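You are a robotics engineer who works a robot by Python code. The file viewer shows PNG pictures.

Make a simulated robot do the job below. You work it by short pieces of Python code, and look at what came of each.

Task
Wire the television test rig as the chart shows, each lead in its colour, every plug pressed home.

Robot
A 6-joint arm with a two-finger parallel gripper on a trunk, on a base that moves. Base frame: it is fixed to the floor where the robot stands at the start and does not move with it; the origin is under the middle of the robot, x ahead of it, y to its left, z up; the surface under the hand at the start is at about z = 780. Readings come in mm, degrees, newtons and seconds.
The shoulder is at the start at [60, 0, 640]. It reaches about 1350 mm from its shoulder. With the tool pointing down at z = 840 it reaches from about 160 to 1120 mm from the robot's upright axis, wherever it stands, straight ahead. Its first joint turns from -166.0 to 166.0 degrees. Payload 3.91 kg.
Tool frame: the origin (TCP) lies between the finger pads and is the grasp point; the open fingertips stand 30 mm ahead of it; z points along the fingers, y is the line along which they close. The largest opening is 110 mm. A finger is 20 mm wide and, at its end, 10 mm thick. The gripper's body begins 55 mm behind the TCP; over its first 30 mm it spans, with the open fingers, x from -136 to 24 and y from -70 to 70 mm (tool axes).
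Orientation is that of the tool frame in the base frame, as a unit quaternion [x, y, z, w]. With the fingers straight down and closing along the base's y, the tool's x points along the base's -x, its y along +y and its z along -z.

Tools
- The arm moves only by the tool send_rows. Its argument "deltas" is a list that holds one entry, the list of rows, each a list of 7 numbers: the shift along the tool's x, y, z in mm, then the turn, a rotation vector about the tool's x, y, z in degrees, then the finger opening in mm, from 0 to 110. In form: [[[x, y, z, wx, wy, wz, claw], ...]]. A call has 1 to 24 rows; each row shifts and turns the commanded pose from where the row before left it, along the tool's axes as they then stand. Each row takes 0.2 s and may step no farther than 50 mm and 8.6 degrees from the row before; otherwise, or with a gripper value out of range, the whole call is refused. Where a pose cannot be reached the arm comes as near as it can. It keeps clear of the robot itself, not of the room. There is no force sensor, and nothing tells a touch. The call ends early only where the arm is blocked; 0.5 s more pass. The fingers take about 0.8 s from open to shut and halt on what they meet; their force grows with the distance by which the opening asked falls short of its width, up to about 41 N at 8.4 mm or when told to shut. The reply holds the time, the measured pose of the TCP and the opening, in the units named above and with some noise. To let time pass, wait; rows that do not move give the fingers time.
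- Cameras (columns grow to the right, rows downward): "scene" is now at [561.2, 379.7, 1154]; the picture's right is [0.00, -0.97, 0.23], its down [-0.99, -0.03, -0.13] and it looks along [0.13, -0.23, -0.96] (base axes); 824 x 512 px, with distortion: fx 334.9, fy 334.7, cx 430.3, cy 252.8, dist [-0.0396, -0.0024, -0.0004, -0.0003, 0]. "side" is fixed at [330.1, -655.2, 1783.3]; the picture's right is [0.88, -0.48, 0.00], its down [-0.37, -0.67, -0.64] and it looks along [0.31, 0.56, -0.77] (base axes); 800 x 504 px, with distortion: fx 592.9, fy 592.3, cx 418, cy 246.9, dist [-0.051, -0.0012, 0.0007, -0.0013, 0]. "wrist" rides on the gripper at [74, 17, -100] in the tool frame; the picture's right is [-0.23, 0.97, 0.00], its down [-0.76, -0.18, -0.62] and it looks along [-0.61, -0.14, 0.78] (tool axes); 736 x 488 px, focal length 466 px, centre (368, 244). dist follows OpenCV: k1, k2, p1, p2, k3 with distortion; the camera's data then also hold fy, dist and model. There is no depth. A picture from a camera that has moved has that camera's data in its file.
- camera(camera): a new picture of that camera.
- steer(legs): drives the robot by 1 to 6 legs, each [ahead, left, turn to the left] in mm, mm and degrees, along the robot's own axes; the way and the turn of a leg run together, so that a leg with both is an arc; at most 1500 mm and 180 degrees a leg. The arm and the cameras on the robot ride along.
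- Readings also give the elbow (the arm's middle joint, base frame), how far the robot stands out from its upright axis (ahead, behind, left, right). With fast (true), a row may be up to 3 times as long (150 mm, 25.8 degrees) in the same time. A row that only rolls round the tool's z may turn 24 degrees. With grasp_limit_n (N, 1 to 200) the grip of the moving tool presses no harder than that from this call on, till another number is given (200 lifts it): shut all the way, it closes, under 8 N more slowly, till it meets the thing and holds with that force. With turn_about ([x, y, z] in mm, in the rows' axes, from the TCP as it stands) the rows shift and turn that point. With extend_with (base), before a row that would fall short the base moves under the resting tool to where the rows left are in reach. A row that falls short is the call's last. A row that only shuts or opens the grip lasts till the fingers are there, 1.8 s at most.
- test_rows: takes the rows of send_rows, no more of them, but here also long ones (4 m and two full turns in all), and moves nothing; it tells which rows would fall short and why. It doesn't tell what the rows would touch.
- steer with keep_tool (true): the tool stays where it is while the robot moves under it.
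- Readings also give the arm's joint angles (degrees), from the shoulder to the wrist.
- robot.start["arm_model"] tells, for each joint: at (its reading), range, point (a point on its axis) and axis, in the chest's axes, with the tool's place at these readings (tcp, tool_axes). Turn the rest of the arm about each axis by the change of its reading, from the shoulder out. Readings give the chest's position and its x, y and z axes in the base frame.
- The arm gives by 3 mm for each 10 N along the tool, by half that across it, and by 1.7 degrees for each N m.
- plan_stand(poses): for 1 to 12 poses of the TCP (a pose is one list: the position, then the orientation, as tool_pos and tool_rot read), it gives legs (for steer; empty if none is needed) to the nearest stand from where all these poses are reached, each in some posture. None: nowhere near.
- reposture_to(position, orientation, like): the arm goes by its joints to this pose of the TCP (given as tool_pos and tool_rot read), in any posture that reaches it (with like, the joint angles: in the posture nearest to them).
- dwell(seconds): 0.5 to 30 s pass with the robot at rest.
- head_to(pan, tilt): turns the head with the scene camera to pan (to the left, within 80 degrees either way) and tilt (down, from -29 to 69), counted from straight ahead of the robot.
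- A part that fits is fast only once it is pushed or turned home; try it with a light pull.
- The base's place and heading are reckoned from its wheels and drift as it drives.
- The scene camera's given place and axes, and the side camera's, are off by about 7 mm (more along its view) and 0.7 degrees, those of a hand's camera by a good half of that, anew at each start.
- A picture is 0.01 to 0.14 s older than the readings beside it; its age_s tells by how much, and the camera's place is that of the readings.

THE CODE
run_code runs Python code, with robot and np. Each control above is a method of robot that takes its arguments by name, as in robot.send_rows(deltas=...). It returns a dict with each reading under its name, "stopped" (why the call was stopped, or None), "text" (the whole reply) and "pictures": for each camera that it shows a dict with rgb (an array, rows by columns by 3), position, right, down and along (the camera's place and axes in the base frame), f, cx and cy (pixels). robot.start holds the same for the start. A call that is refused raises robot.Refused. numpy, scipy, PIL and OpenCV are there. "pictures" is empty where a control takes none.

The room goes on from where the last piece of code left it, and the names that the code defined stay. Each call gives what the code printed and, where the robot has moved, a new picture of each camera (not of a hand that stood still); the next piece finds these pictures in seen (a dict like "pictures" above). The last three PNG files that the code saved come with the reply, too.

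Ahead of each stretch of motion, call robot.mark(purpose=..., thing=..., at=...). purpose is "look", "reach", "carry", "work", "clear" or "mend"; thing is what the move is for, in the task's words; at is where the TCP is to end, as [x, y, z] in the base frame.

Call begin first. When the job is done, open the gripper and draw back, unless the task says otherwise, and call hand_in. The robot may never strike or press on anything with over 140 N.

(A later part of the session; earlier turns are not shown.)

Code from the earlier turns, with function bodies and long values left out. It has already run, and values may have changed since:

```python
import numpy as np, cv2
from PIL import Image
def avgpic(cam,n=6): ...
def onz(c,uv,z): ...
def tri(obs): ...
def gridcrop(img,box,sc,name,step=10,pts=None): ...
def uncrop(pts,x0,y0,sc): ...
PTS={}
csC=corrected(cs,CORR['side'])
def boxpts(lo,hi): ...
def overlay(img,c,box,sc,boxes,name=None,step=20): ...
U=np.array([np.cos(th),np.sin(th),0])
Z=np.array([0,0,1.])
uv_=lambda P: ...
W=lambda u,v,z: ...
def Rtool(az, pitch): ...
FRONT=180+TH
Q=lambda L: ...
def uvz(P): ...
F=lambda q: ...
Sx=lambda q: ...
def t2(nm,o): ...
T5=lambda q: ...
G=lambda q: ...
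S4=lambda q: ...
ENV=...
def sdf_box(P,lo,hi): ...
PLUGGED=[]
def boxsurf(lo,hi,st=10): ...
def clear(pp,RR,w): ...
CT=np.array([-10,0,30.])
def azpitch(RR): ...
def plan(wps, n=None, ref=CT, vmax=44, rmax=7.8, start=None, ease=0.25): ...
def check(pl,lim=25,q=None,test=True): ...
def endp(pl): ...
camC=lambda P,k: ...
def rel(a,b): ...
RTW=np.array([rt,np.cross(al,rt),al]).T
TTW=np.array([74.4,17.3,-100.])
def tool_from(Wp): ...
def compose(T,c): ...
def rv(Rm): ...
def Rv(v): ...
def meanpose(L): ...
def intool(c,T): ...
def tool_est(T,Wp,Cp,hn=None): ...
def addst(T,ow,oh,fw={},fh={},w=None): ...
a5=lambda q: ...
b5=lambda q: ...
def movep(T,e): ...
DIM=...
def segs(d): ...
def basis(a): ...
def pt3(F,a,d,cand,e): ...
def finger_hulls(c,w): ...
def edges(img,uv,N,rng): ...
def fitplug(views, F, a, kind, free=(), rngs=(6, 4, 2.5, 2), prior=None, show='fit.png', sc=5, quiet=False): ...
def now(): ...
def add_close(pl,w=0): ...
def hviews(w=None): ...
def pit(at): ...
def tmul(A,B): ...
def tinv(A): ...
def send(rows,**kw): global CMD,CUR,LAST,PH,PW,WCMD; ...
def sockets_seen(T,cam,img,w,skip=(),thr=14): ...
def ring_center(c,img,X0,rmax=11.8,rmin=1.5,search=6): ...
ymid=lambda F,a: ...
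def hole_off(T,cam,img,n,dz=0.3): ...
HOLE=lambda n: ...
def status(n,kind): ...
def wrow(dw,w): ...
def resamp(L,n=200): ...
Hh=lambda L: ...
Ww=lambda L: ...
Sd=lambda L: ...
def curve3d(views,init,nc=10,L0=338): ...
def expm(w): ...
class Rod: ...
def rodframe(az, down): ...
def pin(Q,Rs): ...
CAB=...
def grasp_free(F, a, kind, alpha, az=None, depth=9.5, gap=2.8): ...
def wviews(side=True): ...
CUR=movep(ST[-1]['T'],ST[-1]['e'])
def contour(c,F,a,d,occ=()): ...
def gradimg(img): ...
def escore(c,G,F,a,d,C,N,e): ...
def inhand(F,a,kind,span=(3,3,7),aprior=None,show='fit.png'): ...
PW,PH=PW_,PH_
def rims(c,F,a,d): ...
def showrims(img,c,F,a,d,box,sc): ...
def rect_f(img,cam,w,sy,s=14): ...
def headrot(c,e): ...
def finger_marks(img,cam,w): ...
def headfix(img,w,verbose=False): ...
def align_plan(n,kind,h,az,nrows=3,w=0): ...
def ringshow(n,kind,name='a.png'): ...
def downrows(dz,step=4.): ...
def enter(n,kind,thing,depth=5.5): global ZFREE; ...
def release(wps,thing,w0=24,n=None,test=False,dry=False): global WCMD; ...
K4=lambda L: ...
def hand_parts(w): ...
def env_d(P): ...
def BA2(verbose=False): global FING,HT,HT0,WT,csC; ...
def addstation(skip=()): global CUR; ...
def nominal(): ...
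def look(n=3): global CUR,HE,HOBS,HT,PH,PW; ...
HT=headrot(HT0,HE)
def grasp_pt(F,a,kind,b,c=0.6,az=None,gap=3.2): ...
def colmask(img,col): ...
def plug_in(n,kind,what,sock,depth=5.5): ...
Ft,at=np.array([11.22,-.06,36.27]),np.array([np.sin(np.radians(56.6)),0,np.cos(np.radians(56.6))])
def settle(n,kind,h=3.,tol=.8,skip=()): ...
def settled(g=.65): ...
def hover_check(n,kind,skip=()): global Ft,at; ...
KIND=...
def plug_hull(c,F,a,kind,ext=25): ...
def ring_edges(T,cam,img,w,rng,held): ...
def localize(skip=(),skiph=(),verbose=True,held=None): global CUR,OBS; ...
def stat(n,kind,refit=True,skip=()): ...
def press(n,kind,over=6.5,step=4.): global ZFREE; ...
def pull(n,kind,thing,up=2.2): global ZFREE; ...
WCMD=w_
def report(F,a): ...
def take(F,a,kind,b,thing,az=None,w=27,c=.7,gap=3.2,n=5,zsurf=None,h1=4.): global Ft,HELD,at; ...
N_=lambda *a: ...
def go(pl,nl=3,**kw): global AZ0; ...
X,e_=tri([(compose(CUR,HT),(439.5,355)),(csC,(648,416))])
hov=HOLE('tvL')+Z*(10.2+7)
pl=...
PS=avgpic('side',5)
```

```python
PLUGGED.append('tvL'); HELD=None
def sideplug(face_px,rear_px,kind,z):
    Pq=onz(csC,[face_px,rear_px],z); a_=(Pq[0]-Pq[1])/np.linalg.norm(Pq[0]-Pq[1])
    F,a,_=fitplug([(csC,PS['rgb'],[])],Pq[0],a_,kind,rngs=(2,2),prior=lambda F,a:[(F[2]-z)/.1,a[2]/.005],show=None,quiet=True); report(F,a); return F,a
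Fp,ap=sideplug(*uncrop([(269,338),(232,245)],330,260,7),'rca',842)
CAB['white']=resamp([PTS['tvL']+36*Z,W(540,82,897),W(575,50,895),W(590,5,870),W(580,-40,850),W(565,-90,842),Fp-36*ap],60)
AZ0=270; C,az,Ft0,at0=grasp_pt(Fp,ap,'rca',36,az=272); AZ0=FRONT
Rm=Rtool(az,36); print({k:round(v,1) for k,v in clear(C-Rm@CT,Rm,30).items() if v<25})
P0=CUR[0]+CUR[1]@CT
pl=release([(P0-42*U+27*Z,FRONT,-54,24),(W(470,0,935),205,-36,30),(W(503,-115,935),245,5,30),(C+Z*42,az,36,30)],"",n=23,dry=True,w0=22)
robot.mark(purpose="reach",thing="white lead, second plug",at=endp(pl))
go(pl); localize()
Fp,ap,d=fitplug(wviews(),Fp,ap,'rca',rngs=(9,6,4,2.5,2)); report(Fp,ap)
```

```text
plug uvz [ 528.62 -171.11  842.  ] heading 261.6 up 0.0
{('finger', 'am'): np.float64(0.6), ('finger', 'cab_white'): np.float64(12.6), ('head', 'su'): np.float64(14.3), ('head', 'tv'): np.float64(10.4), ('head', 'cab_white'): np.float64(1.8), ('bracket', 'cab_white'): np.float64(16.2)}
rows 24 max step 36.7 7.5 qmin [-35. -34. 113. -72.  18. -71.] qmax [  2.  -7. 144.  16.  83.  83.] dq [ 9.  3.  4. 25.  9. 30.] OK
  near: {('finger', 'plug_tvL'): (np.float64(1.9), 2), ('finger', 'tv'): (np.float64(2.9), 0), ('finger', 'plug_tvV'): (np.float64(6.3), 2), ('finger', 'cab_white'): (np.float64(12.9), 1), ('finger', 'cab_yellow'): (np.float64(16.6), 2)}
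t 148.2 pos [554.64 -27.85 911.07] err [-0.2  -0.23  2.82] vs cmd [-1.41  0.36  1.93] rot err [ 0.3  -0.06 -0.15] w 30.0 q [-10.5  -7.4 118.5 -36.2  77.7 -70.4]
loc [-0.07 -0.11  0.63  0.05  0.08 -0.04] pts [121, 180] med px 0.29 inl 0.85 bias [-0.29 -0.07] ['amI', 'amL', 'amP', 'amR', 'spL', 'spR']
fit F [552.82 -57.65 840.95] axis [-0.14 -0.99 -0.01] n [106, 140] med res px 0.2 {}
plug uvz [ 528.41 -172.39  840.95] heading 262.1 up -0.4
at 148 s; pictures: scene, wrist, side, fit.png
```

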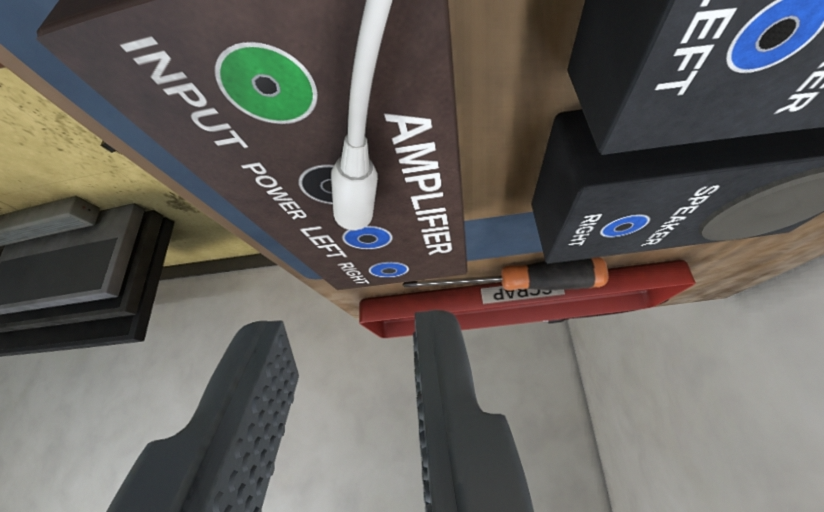

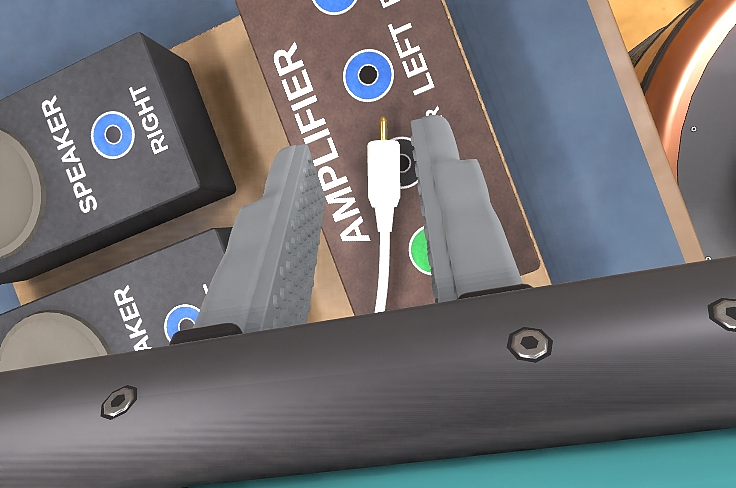

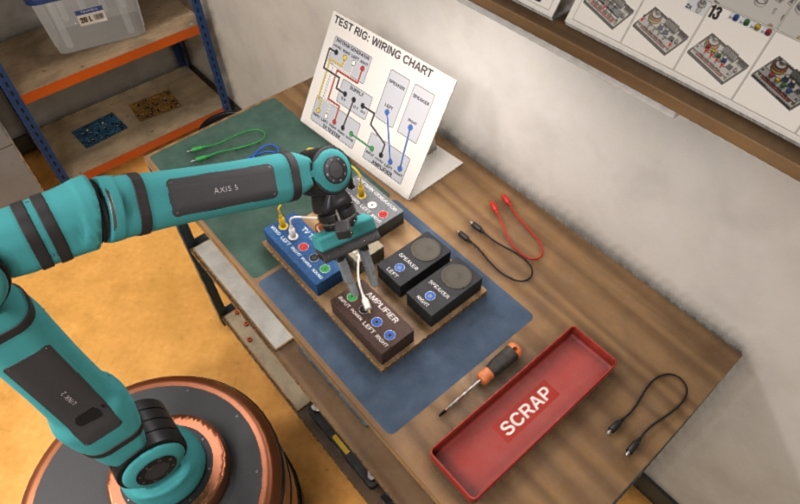

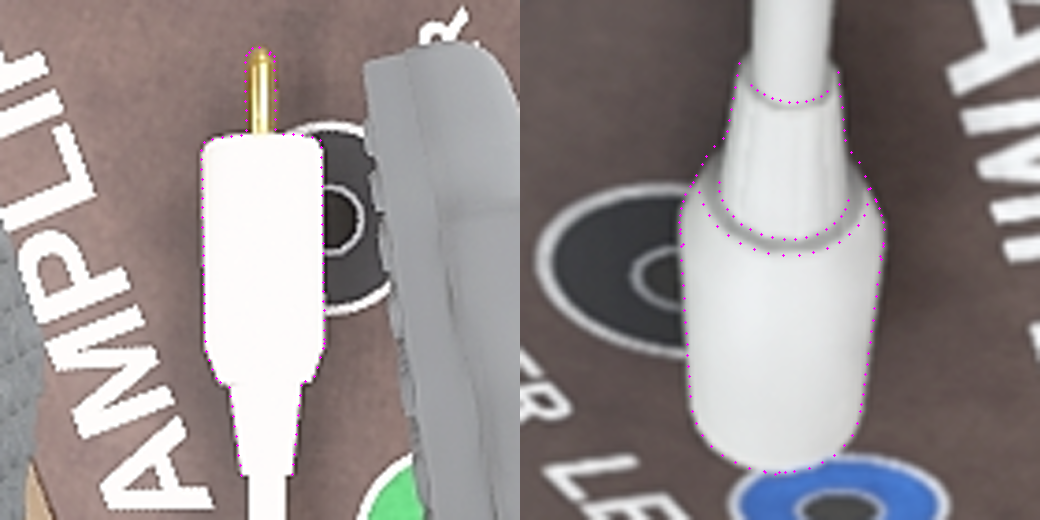

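```python
take(Fp,ap,'rca',36,"white lead, second plug",az=270,c=1.0)
```

```text
rows 5 max step 11.0 0.5 qmin [-11.  -7. 119. -37.  75. -70.] qmax [-11.  -5. 121. -36.  78. -66.] dq [0. 1. 1. 0. 1. 1.] OK
  near: {('finger', 'am'): (np.float64(4.0), 4), ('head', 'cab_white'): (np.float64(6.0), 4)}
t 149.6 pos [554.84 -28.9  867.68] err [-0.32 -0.01 -2.  ] vs cmd [-1.98  0.17  0.4 ] rot err [-0.24  0.01  0.18] w 27.0 q [-10.6  -5.6 121.7 -37.1  74.9 -66.1]
seen shift [ 0.39  0.15 -0.2 ]
last step [ 0.71  0.28 -2.29]
grid [ 8.52  0.   38.38] 54.6 1.49 refined [ 8.52  0.14 38.48] 54.6 yaw 0.5
w 11.1 corner gap 3.7 depth 3.8
at 150 s; pictures: scene, wrist, side, fit2.png, fit.png
```

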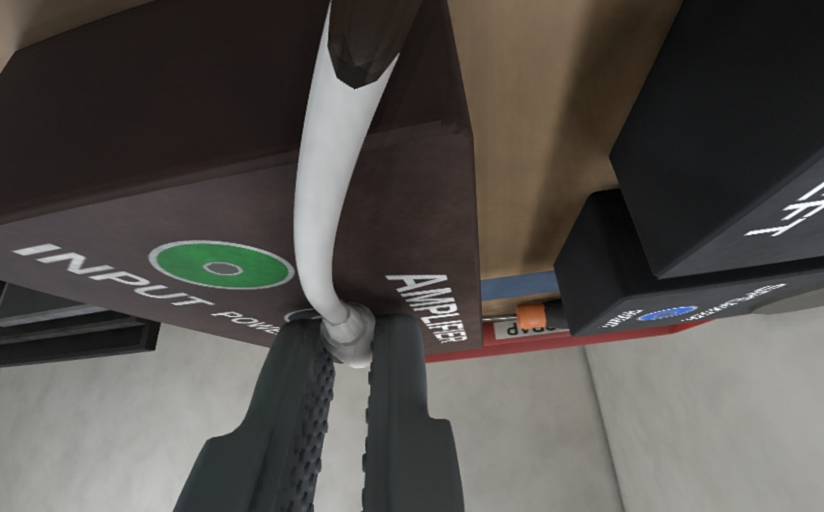

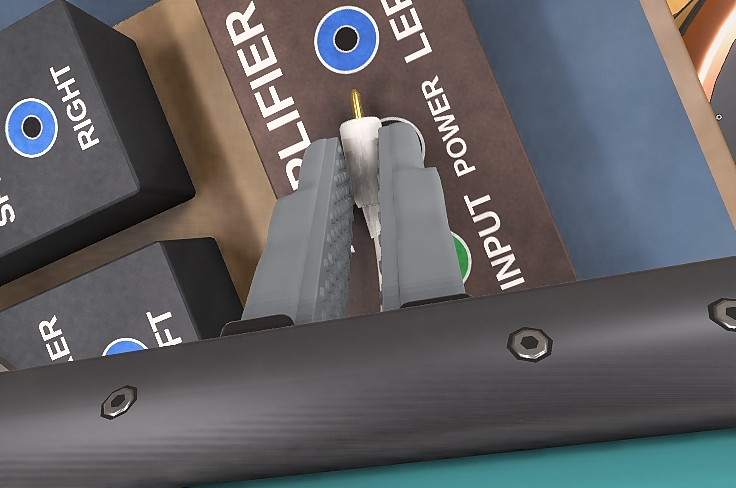

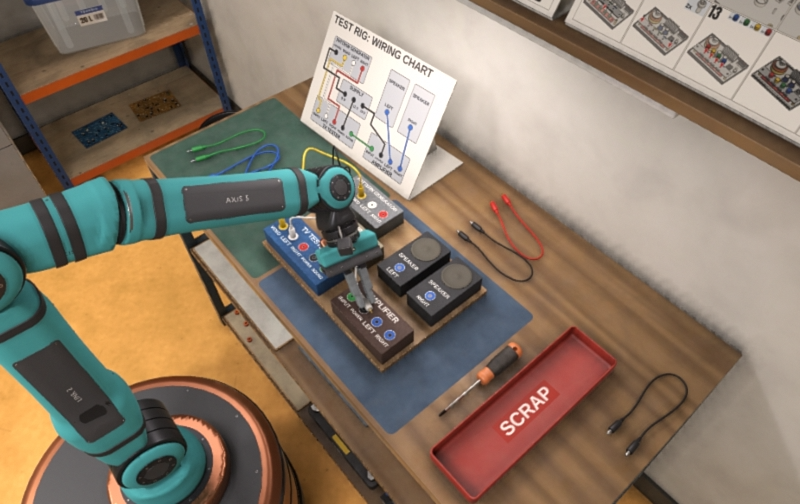

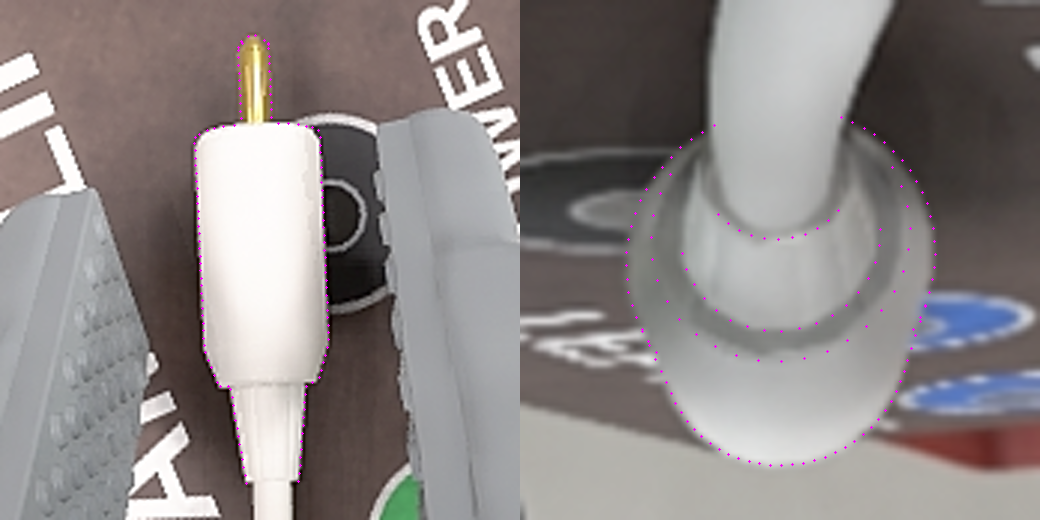

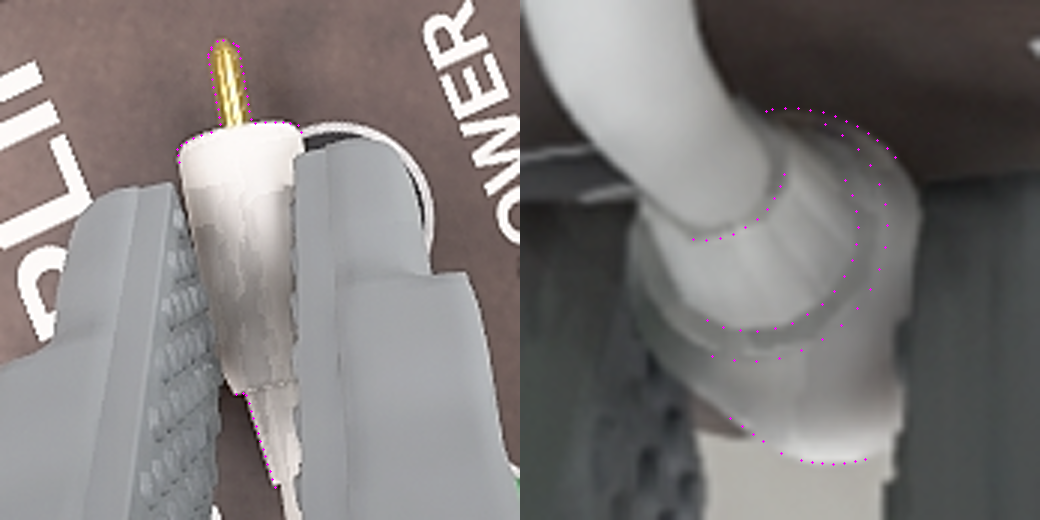

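```python
del CAB['white']
azI=280; hov=HOLE('pgL')+Z*(10.2+6)
pl=plan([(W(533,-158,890),272,18,0),(W(562,-100,965),275,-22,0),(W(625,-5,1000),278,-50,0),(W(697,40,945),azI,pit(at),0),(W(707,45,890),azI,pit(at),0),(hov,azI,pit(at),0)],ref=Ft,n=24,start=nominal()); check(pl,test=False,lim=18)
e=pl['poses'][-1]; print({k:round(v,1) for k,v in clear(e[0]-19*Z,e[1],11).items() if v<25})
robot.mark(purpose="carry",thing="white lead to the pattern generator's LEFT socket",at=endp(pl))
go(pl); hover_check('pgL','rca')
```

```text
rows 24 max step 37.9 6.7 qmin [ -11.   -9.  102.  -37.   74. -118.] qmax [  8.  10. 121.  54.  92. -66.] dq [2. 3. 2. 7. 2. 5.] OK
  near: {('finger', 'am'): (np.float64(3.2), 0), ('head', 'tv'): (np.float64(13.9), 0), ('wcam', 'sl'): (np.float64(17.0), 23), ('head', 'su'): (np.float64(17.7), 0)}
{('finger', 'pg'): np.float64(1.0), ('wcam', 'sl'): np.float64(-2.0)}
t 155.5 pos [688.49 166.35 882.26] err [ 0.38 -0.03  1.23] vs cmd [-1.22 -0.83  2.63] rot err [ 0.11 -0.03 -0.05] w 11.1 q [  -0.2    9.8  107.8   54.4   81.5 -118.3]
grid [ 8.66  0.14 38.28] 55.6 1.6 refined [ 8.65  0.15 38.31] 55.3 yaw 0.5
loc [ 0.26  0.08 -0.11  0.32  0.18  0.21] pts [93, 93] med px 0.25 inl 0.9 bias [-0.23 -0.32] ['pgL', 'pgP', 'pgR', 'pgV', 's12', 's5']
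tip-hole uvz [ 0.42 -0.13  7.31] face [ 0.52 -0.07 17.51] lean deg [-0.6  -0.33]
at 156 s; pictures: scene, wrist, side, fit.png, a.png
```

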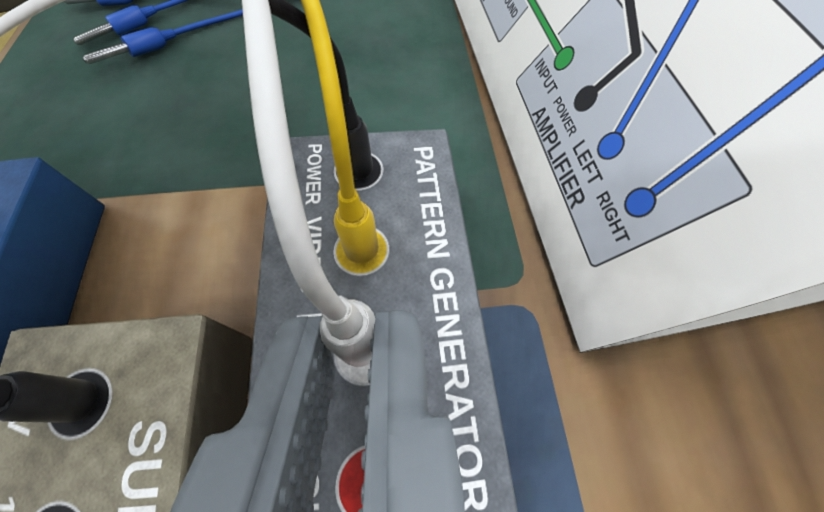

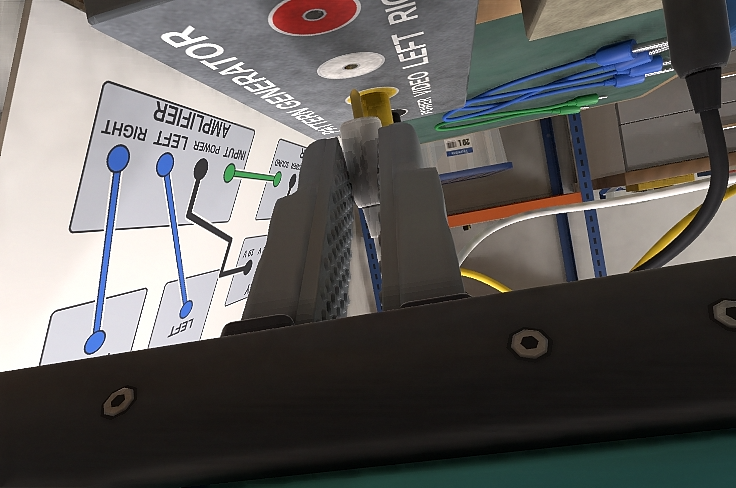

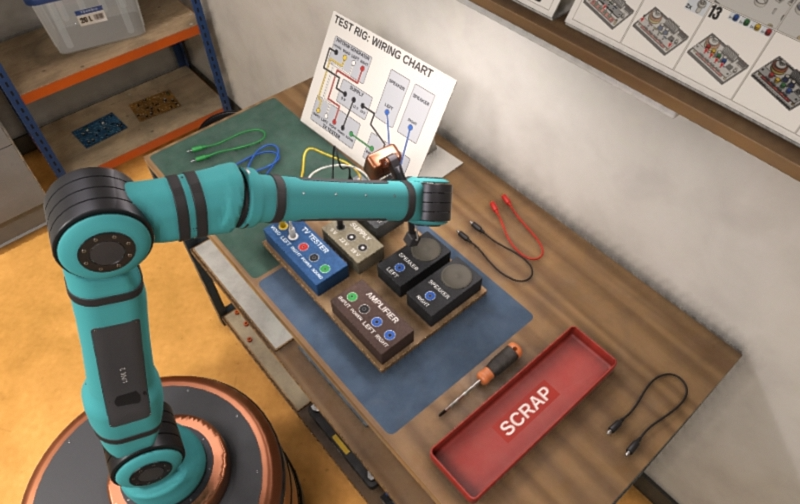

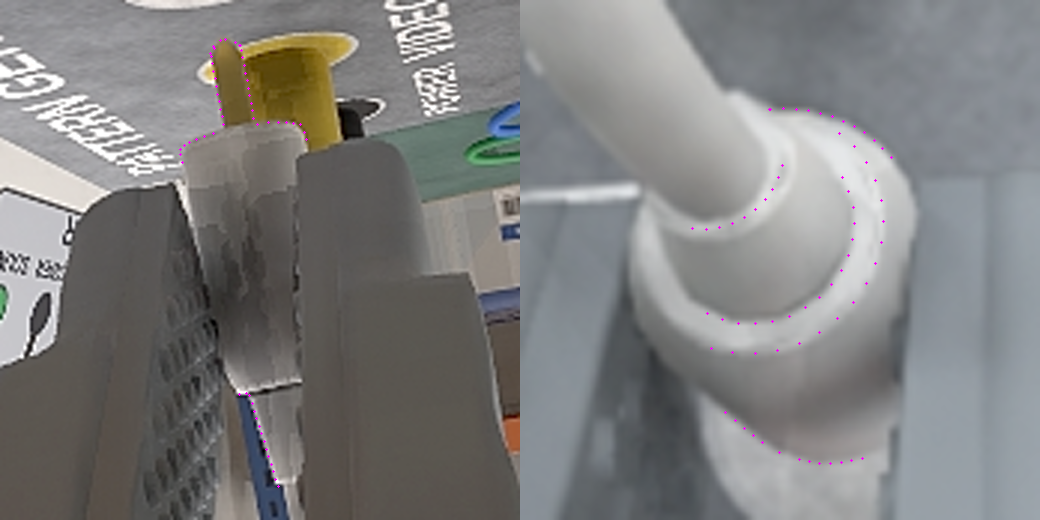

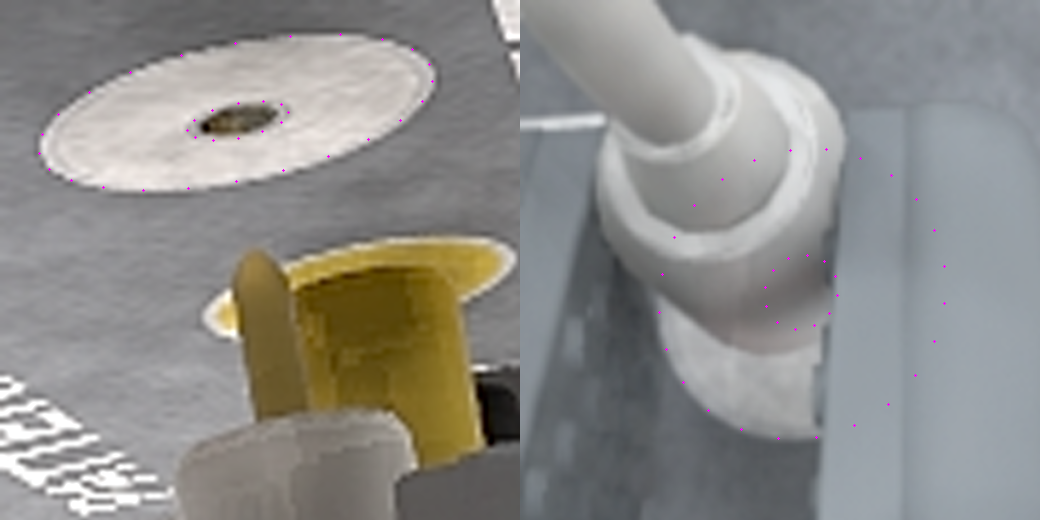

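```python
PS=avgpic('side',6)
wb=boxpts((-14,-14,-27),(14,14,-1))
overlay((255*(PS['rgb']/255.)**.55).astype(np.uint8),csC,(385,205,445,265),13,[CUR[0]+(TTW+wb@RTW.T)@CUR[1].T],'a.png',10)
print((CUR[0]+(TTW+wb@RTW.T)@CUR[1].T)[:,2].min()-17.5)
```

```text
843.4380539605752
at 156 s; pictures: a.png
```

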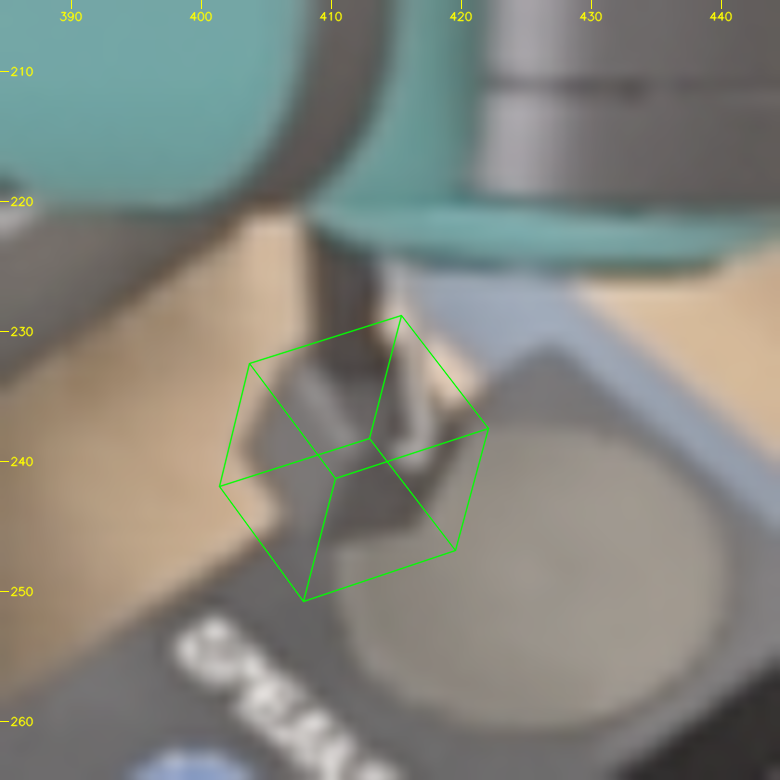

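```python
_hp0=hand_parts
def hand_parts(w):
    o=_hp0(w); o['wcam']=np.vstack([TTW+boxsurf((-13,-13,-23),(13,13,0),7)@RTW.T,boxsurf((35,4,-128),(76,24,-110))]); return o
ok=plug_in('pgL','rca','white',"the pattern generator's LEFT socket")
```

```text
tip-hole uvz [ 0.42 -0.13  7.31] face [ 0.52 -0.07 17.51] lean deg [-0.6  -0.33]
tip-hole uvz [ 0.25 -0.19  2.83] face [ 0.34 -0.14 13.03] lean deg [-0.52 -0.3 ]
tip-hole uvz [ 0.25 -0.19  2.83] face [ 0.34 -0.14 13.03] lean deg [-0.52 -0.3 ]
  grip shift [ 0.3 -0.1 -0.4] turn -1.5
tip-hole uvz [-0.27  1.22 -4.11] face [-0.26  1.22  6.09] lean deg [-0.09 -0.  ]
  give 1.4
  grip shift [-0.1  0.2 -0.4] turn -0.5
tip-hole uvz [ -0.2    0.73 -10.19] face [-0.18  0.56  0.01] lean deg [-0.09  0.99]
  give 6.5
  grip shift [-0.2  0.  -0.3] turn -0.0
tip-hole uvz [ -0.25   0.42 -10.24] face [-0.16  0.38 -0.04] lean deg [-0.51  0.23]
  give -2.2
HOME
at 159 s; pictures: scene, wrist, side, a.png
```

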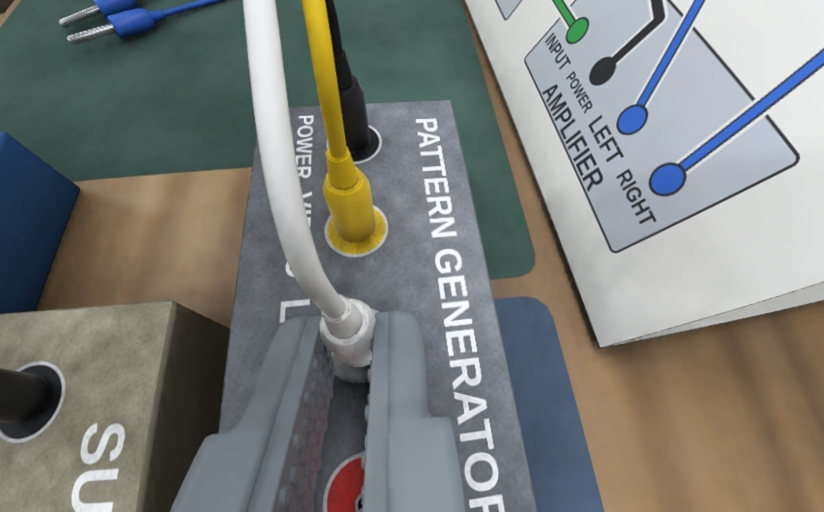

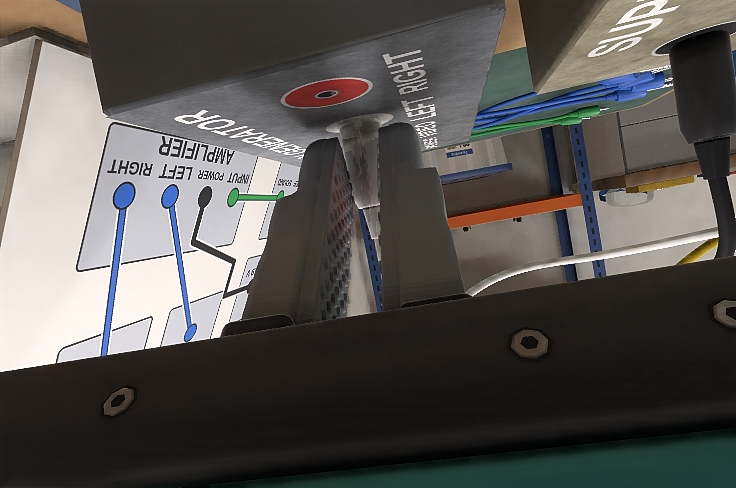

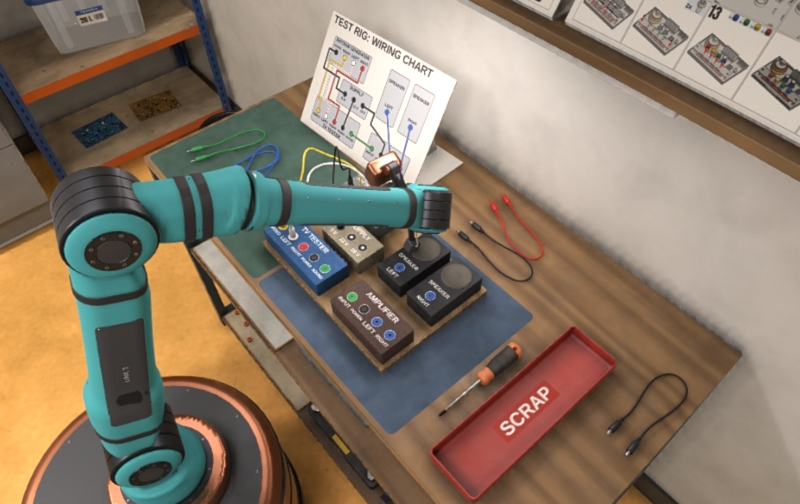

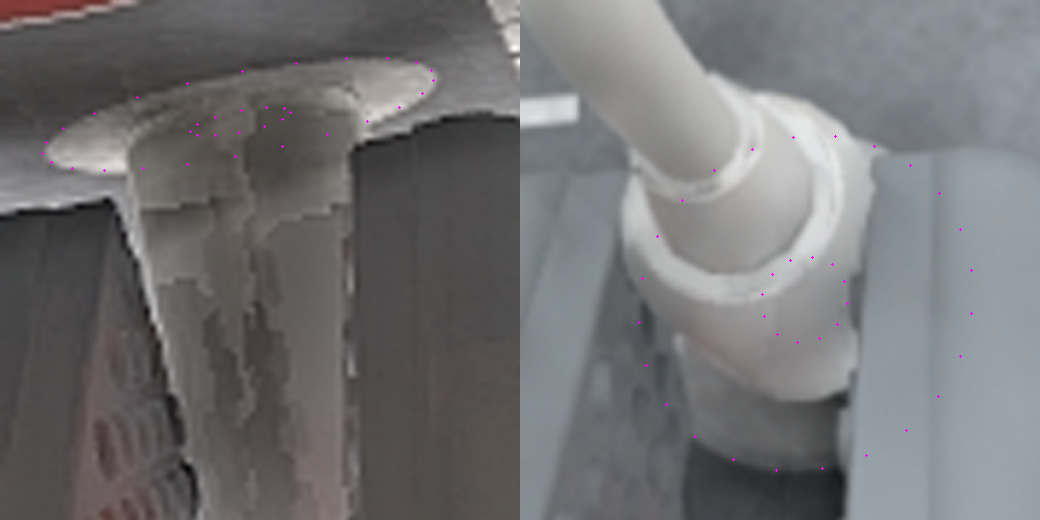

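```python
import inspect
names=[k for k,v in globals().items() if callable(v) and getattr(v,'__module__',None)==plan.__module__ and hasattr(v,'__code__')]
print(names)
print(PLUGGED,HELD,DIM,KIND)
print({k:np.array(v).shape for k,v in CAB.items()})
```

```text
['crop', 'avgpic', 'cam_of', 'proj', 'ray', 'onz', 'tri', 'gridcrop', 'uncrop', 'A', 'B', 'Cc', 'ortho', 'ortho_show', 'pose_of', 'ring_center', 'ring_px', 'addview', 'D', 'corrected', 'BA', 'in_frame', 'E', 'boxpts', 'overlay', 'fk', 'ik', 'qof', 'uv_', 'W', 'dirv', 'Rtool', 'chk', 'plen', 'AA', 'SS', 'Q', 'uvz', 'F', 'Sx', 't2', 'T5', 'G', 'S4', 'sdf_box', 'env_d', 'boxsurf', 'hand_parts', 'clear', 'azpitch', 'now', 'plan', 'check', 'go', 'endp', 'camC', 'rel', 'tool_from', 'compose', 'rv', 'Rv', 'meanpose', 'intool', 'tool_est', 'addst', 'a5', 'b5', 'movep', 'BA2', 'segs', 'basis', 'pt3', 'contour', 'finger_hulls', 'edges', 'fitplug', 'grasp_pt', 'add_close', 'hviews', 'pit', 'tmul', 'tinv', 'send', 'look', '_contour0', 'sockets_seen', 'ymid', 'status', 'localize', 'align_plan', 'hole_off', 'HOLE', 'wrow', 'resamp', 'curve3d', 'Hh', 'Ww', 'Sd', 'expm', 'rodframe', 'pin', '_env0', 'grasp_free', 'wviews', 'gradimg', 'escore', 'inhand', 'rims', 'showrims', 'rect_f', 'headrot', 'finger_marks', 'headfix', 'ringshow', 'stat', 'downrows', 'enter', 'press', 'pull', 'release', 'K4', '_env1', 'addstation', 'nominal', 'colmask', 'settle', 'plug_in', 'settled', 'take', 'hover_check', 'plug_hull', 'ring_edges', 'report', 'N_', 'sideplug', '_hp0']
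crop (img, box, sc, name)
avgpic (cam, n=6)
cam_of (p)
proj (c, X)
ray (c, uv)
onz (c, uv, z)
tri (obs)
gridcrop (img, box, sc, name, step=10, pts=None)
uncrop (pts, x0, y0, sc)
A (p)
B (p)
Cc (p)
ortho (c, img, z, xr=(300, 1200), yr=(-750, 850), s=0.8)
ortho_show (c, img, z, name, xr=(300, 1200), yr=(-750, 850), s=0.8, step=100, pts=None)
pose_of (r)
ring_center (c, img, X0, rmax=11.8, rmin=1.5, search=6)
ring_px (c, img, uv, z=832)
addview (cam, pic, obs, tobs=None, tool=None, w=0.25)
D (p)
corrected (c, cor)
BA (verbose=True)
in_frame (c, F)
E (q)
boxpts (lo, hi)
overlay (img, c, box, sc, boxes, name=None, step=20)
fk (q, pts=False)
ik (pp, RR, q0)
qof (r)
uv_ (P)
W (u, v, z)
dirv (az)
Rtool (az, pitch)
chk (P, az, pitch, q=array([-46.8,  -3.8,  89.5,   0. ,  94.4,  46.8]))
plen (c, pts, z=786)
AA (L)
SS (L)
Q (L)
uvz (P)
F (q)
Sx (q)
t2 (nm, o)
T5 (q)
G (q)
S4 (q)
sdf_box (P, lo, hi)
env_d (P)
boxsurf (lo, hi, st=10)
hand_parts (w)
clear (pp, RR, w)
azpitch (RR)
now ()
check (pl, lim=25, q=None, test=True)
go (pl, nl=3, **kw)
endp (pl)
camC (P, k)
rel (a, b)
tool_from (Wp)
compose (T, c)
rv (Rm)
Rv (v)
meanpose (L)
intool (c, T)
tool_est (T, Wp, Cp, hn=None)
addst (T, ow, oh, fw={}, fh={}, w=None)
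a5 (q)
b5 (q)
movep (T, e)
BA2 (verbose=False)
segs (d)
basis (a)
pt3 (F, a, d, cand, e)
contour (c, F, a, d, occ=())
finger_hulls (c, w)
edges (img, uv, N, rng)
fitplug (views, F, a, kind, free=(), rngs=(6, 4, 2.5, 2), prior=None, show='fit.png', sc=5, quiet=False)
grasp_pt (F, a, kind, b, c=0.6, az=None, gap=3.2)
add_close (pl, w=0)
hviews (w=None)
pit (at)
tmul (A, B)
tinv (A)
send (rows, **kw)
look (n=3)
_contour0 (c, F, a, d, occ=())
sockets_seen (T, cam, img, w, skip=(), thr=14)
ymid (F, a)
status (n, kind)
localize (skip=(), skiph=(), verbose=True, held=None)
align_plan (n, kind, h, az, nrows=3, w=0)
hole_off (T, cam, img, n, dz=0.3)
HOLE (n)
wrow (dw, w)
resamp (L, n=200)
curve3d (views, init, nc=10, L0=338)
Hh (L)
Ww (L)
Sd (L)
expm (w)
rodframe (az, down)
pin (Q, Rs)
_env0 (P)
grasp_free (F, a, kind, alpha, az=None, depth=9.5, gap=2.8)
wviews (side=True)
gradimg (img)
escore (c, G, F, a, d, C, N, e)
inhand (F, a, kind, span=(3, 3, 7), aprior=None, show='fit.png')
rims (c, F, a, d)
showrims (img, c, F, a, d, box, sc)
rect_f (img, cam, w, sy, s=14)
headrot (c, e)
finger_marks (img, cam, w)
headfix (img, w, verbose=False)
ringshow (n, kind, name='a.png')
stat (n, kind, refit=True, skip=())
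downrows (dz, step=4.0)
enter (n, kind, thing, depth=5.5)
press (n, kind, over=6.5, step=4.0)
pull (n, kind, thing, up=2.2)
release (wps, thing, w0=24, n=None, test=False, dry=False)
K4 (L)
_env1 (P)
addstation (skip=())
nominal ()
colmask (img, col)
settle (n, kind, h=3.0, tol=0.8, skip=())
plug_in (n, kind, what, sock, depth=5.5)
settled (g=0.65)
take (F, a, kind, b, thing, az=None, w=27, c=0.7, gap=3.2, n=5, zsurf=None, h1=4.0)
hover_check (n, kind, skip=())
plug_hull (c, F, a, kind, ext=25)
ring_edges (T, cam, img, w, rng, held)
report (F, a)
N_ (*a)
sideplug (face_px, rear_px, kind, z)
_hp0 (w)
['s5', 'pgP', 'tvV', 'pgV', 'tvL'] rca {'dc': {'rp': 2.6, 'lp': 9.6, 'r': 6.3, 'l1': 21.0, 'r2': 4.9, 'l2': 25.4, 'r3': 3.95, 'r4': 2.6, 'l3': 35.8}, 'jack': {'rp': 3.15, 'lp': 30.0, 'r': 9.3, 'l1': 23.0, 'r2': 7.5, 'l2': 28.0, 'r3': 5.0, 'r4': 3.3, 'l3': 39.0}, 'mini': {'rp': 1.75, 'lp': 14.0, 'r': 7.3, 'l1': 23.0, 'r2': 5.8, 'l2': 28.0, 'r3': 4.8, 'r4': 3.3, 'l3': 39.0}, 'rca': {'rp': 1.6, 'lp': 10.2, 'r': 6.5, 'l1': 21.7, 'r2': 5.2, 'l2': 25.6, 'r3': 4.0, 'r4': 2.7, 'l3': 36.3}} {'pgP': 'dc', 'pgV': 'rca', 'pgL': 'rca', 'pgR': 'rca', 's5': 'dc', 's12': 'dc', 's19': 'dc', 'tvV': 'rca', 'tvL': 'rca', 'tvR': 'rca', 'tvP': 'dc', 'tvS': 'mini', 'amI': 'mini', 'amP': 'dc', 'amL': 'jack', 'amR': 'jack', 'spL': 'jack', 'spR': 'jack'}
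{'black1': (60, 3), 'yellow': (60, 3)}
at 159 s; pictures: none, as the robot has not moved
```

```python
print(CT,AZ0,WCMD,CUR,Ft,at)
for k in CAB: print(k,np.round([np.r_[uv_(p)[:2],p[2]] for p in CAB[k][::6]]))
```

```text
[-10.   0.  30.] 280.0 0.0 (array([687.99, 166.44, 864.33]), array([[ 0.1 , -0.98, -0.15],
       [-0.56, -0.18,  0.81],
       [-0.82,  0.  , -0.57]])) [ 8.65  0.15 38.31] [0.82 0.01 0.57]
black1 [[617.  38. 872.]
 [614.  51. 901.]
 [622.  74. 917.]
 [631. 106. 926.]
 [635. 140. 936.]
 [645. 149. 963.]
 [650. 130. 970.]
 [651. 114. 937.]
 [673. 119. 915.]
 [699. 127. 897.]]
yellow [[525. 121. 872.]
 [525. 123. 905.]
 [534. 129. 940.]
 [552. 134. 968.]
 [581. 133. 984.]
 [615. 126. 986.]
 [648. 117. 976.]
 [674. 108. 956.]
 [694.  98. 930.]
 [705.  89. 899.]]
at 159 s; pictures: none, as the robot has not moved
```

```python
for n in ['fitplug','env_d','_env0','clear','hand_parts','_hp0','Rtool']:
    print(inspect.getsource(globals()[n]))
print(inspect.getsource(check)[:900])
PS=avgpic('side',5)
Image.fromarray(cv2.resize(PS['rgb'],None,fx=2,fy=2,interpolation=cv2.INTER_CUBIC)).save('a.png')
Image.fromarray(PH['rgb']).save('b.png'); Image.fromarray(PW['rgb']).save('c.png')
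```

```text
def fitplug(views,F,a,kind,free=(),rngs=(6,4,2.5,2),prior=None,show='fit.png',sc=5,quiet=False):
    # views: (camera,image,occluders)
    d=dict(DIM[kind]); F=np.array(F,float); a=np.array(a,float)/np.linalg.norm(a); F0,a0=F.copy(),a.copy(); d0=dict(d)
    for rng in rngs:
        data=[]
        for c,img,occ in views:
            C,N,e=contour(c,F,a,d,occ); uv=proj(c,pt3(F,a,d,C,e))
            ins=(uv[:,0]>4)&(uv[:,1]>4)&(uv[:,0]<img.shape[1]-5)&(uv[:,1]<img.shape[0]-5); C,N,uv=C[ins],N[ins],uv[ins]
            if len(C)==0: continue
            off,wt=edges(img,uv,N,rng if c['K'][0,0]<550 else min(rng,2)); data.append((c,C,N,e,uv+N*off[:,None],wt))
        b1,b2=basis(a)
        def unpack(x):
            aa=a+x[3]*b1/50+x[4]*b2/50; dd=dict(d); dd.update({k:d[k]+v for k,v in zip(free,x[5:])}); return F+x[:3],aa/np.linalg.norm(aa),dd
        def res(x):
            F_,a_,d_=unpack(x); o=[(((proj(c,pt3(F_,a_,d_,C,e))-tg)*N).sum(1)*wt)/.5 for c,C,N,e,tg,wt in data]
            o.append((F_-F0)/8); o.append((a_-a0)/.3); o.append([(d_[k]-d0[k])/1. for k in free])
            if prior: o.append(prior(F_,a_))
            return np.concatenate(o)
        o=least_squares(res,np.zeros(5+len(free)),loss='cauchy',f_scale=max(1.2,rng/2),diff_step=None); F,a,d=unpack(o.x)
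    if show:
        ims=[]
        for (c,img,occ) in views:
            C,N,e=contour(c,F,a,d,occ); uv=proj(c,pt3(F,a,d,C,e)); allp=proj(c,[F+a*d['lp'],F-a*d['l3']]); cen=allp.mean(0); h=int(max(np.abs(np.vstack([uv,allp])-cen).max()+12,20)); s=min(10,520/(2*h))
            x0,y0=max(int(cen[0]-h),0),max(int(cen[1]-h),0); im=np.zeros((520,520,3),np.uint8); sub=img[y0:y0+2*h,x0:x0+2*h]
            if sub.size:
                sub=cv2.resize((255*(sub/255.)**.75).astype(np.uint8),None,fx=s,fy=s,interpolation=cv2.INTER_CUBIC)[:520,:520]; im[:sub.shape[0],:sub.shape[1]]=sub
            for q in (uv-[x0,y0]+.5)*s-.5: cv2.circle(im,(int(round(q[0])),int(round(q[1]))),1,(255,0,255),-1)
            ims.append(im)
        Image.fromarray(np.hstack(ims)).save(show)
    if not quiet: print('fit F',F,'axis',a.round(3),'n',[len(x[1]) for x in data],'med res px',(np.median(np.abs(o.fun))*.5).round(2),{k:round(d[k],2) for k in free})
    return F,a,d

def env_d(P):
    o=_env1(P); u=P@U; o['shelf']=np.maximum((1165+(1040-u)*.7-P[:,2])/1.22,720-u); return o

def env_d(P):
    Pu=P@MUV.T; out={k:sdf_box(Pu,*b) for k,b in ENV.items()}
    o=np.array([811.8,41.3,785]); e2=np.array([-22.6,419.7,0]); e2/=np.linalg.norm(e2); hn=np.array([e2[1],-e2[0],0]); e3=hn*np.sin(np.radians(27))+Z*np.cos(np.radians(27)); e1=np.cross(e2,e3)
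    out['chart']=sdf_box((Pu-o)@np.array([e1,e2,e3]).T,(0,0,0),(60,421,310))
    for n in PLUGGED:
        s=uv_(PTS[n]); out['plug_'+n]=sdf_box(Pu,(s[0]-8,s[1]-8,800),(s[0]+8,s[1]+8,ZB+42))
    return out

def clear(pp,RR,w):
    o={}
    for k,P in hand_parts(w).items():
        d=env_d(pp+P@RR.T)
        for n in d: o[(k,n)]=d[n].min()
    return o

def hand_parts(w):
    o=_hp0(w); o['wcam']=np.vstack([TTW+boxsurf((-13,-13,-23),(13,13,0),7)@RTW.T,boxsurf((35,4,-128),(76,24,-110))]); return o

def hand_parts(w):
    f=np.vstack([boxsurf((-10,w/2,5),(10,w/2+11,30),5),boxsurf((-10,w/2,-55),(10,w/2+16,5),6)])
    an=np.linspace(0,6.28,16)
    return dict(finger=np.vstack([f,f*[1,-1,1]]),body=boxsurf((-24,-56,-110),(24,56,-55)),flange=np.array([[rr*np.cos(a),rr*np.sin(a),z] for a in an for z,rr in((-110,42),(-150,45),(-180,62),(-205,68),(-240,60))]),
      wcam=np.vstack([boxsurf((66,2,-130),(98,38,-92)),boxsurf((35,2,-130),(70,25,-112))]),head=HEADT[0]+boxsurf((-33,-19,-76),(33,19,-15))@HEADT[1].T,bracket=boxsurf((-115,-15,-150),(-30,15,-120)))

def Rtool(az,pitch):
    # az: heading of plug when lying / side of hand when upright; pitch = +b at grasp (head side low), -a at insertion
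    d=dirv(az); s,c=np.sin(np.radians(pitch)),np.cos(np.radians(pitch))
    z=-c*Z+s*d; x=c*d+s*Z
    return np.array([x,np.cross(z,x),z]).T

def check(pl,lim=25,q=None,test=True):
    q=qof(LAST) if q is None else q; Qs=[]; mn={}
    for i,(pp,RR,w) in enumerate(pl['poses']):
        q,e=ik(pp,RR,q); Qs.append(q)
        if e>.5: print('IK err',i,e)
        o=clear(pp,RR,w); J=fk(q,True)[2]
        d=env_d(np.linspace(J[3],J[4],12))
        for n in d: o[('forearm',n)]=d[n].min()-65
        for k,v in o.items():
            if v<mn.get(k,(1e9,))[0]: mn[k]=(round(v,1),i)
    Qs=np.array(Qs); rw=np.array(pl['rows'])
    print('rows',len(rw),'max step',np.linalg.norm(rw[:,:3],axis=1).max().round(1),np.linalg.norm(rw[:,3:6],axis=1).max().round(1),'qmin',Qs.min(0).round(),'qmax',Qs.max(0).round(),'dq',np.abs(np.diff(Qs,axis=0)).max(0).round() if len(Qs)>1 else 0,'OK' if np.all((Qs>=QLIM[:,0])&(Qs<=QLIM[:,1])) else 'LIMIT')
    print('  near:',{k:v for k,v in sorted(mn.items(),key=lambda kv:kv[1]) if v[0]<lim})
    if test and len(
at 159 s; pictures: a.png, b.png, c.png
```

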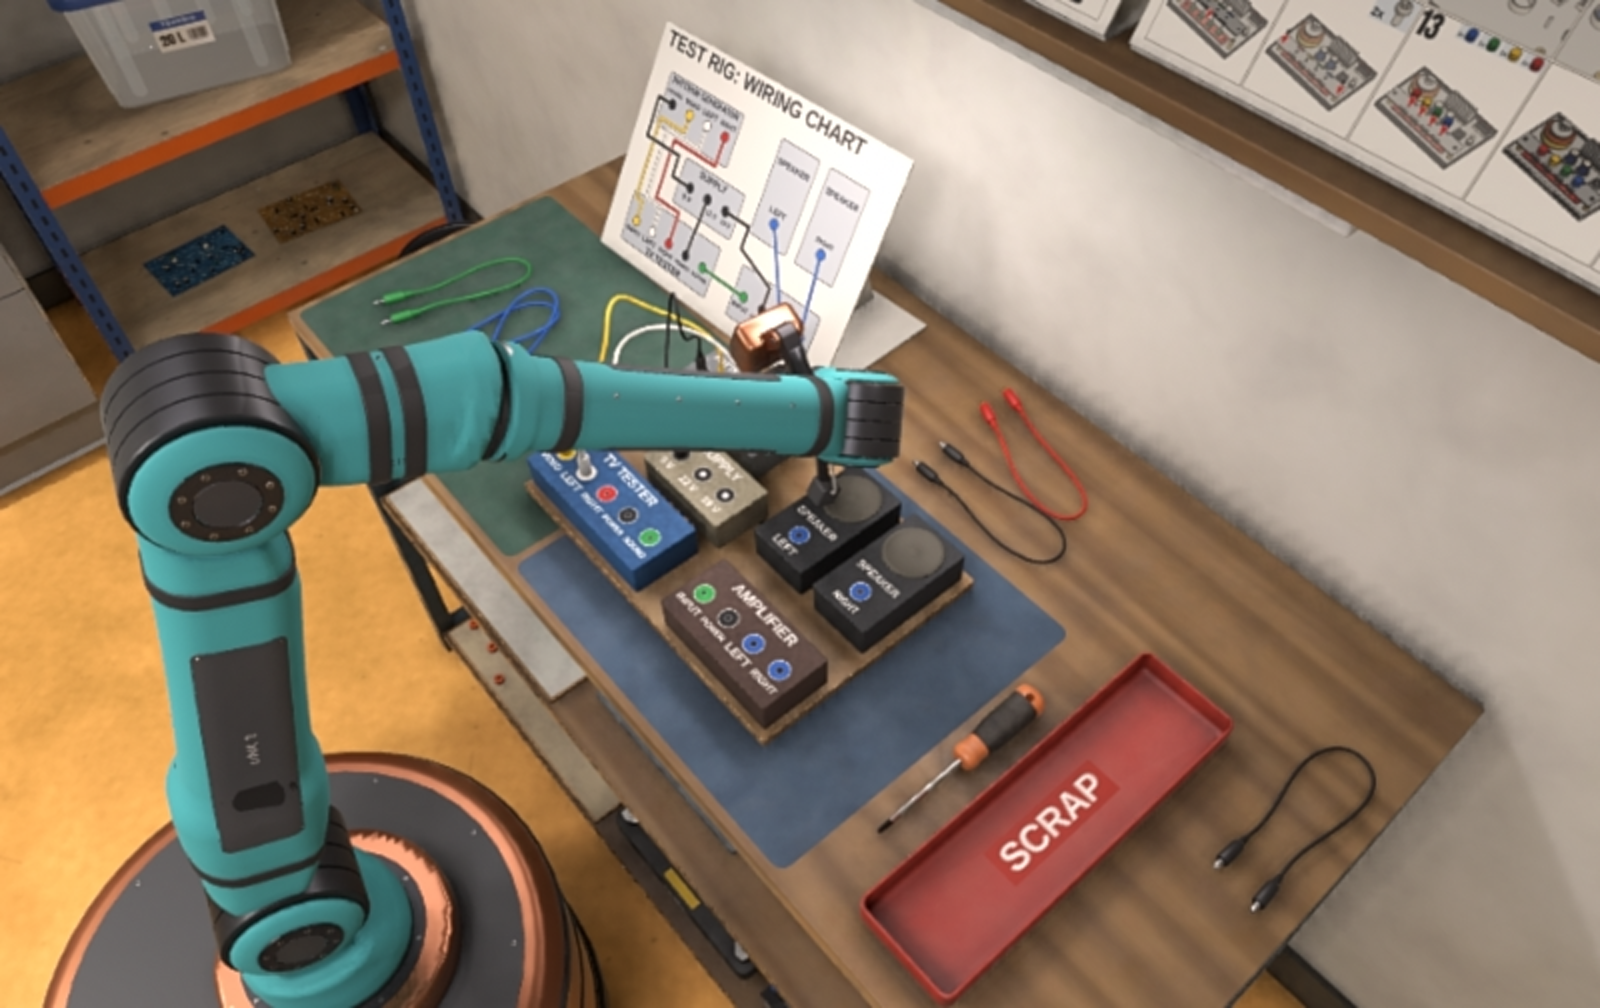

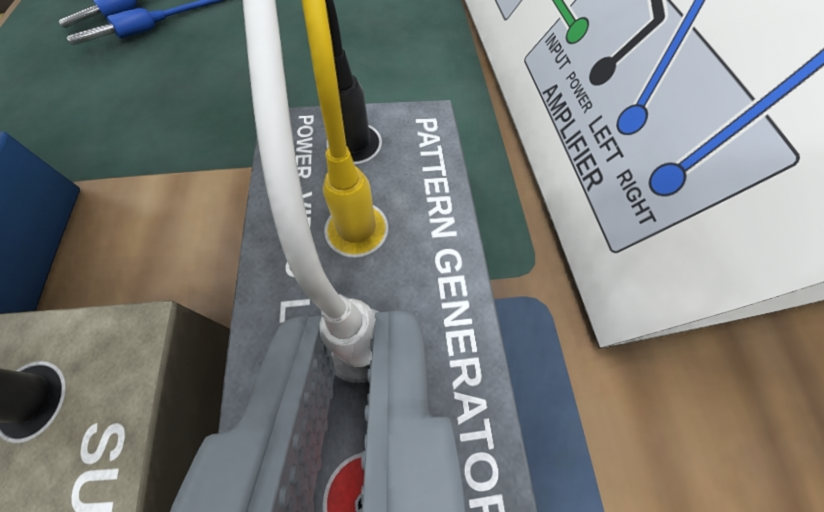

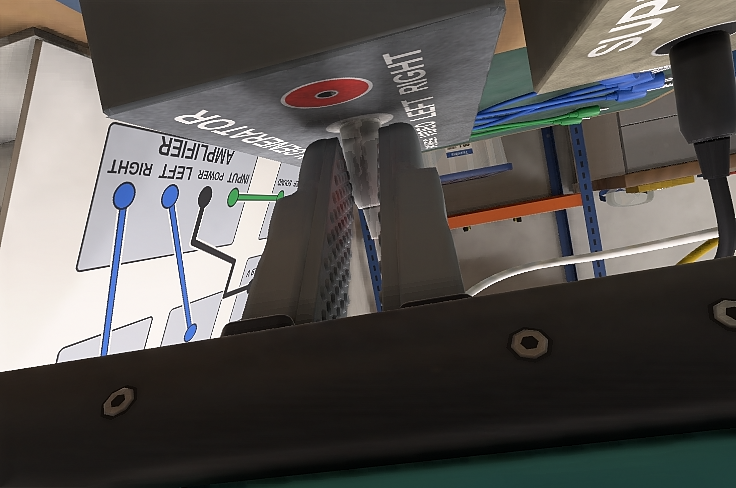

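```python
PLUGGED.append('pgL'); HELD=None
CAB['white']=resamp([W(525,84,872),W(526,86,905),W(540,92,945),W(575,92,972),W(615,85,978),W(655,72,962),W(690,56,925),W(706,47,890),W(708,46,872)],60)
gridcrop(PS['rgb'],(440,180,570,295),8,'a.png')
print(ENV)
print(PS['rgb'].shape)
```

```text
{'table': ((403.5, -699, 700), (1032.5, 599, 780.0)), 'board': ((480, -264, 700), (759, 149, 792.8)), 'pg': ((670.5, -14, 700), (750.5, 144, 835.5)), 'su': ((584.5, -64, 700), (654.5, 65, 835.5)), 'tv': ((488.5, -53, 700), (567.5, 145, 835.5)), 'am': ((488.5, -259, 700), (568.5, -99, 835.5)), 'sl': ((611.5, -167, 700), (749.5, -90, 837.5)), 'sr': ((611.5, -259, 700), (749.5, -182, 837.5)), 'tray': ((436.5, -553, 700), (818.5, -443, 813.3)), 'screw': ((498.5, -419, 700), (714.5, -384, 812.3)), 'wall': ((1040, -2000, 0), (1200, 2000, 2500))}
(504, 800, 3)
at 159 s; pictures: a.png
```

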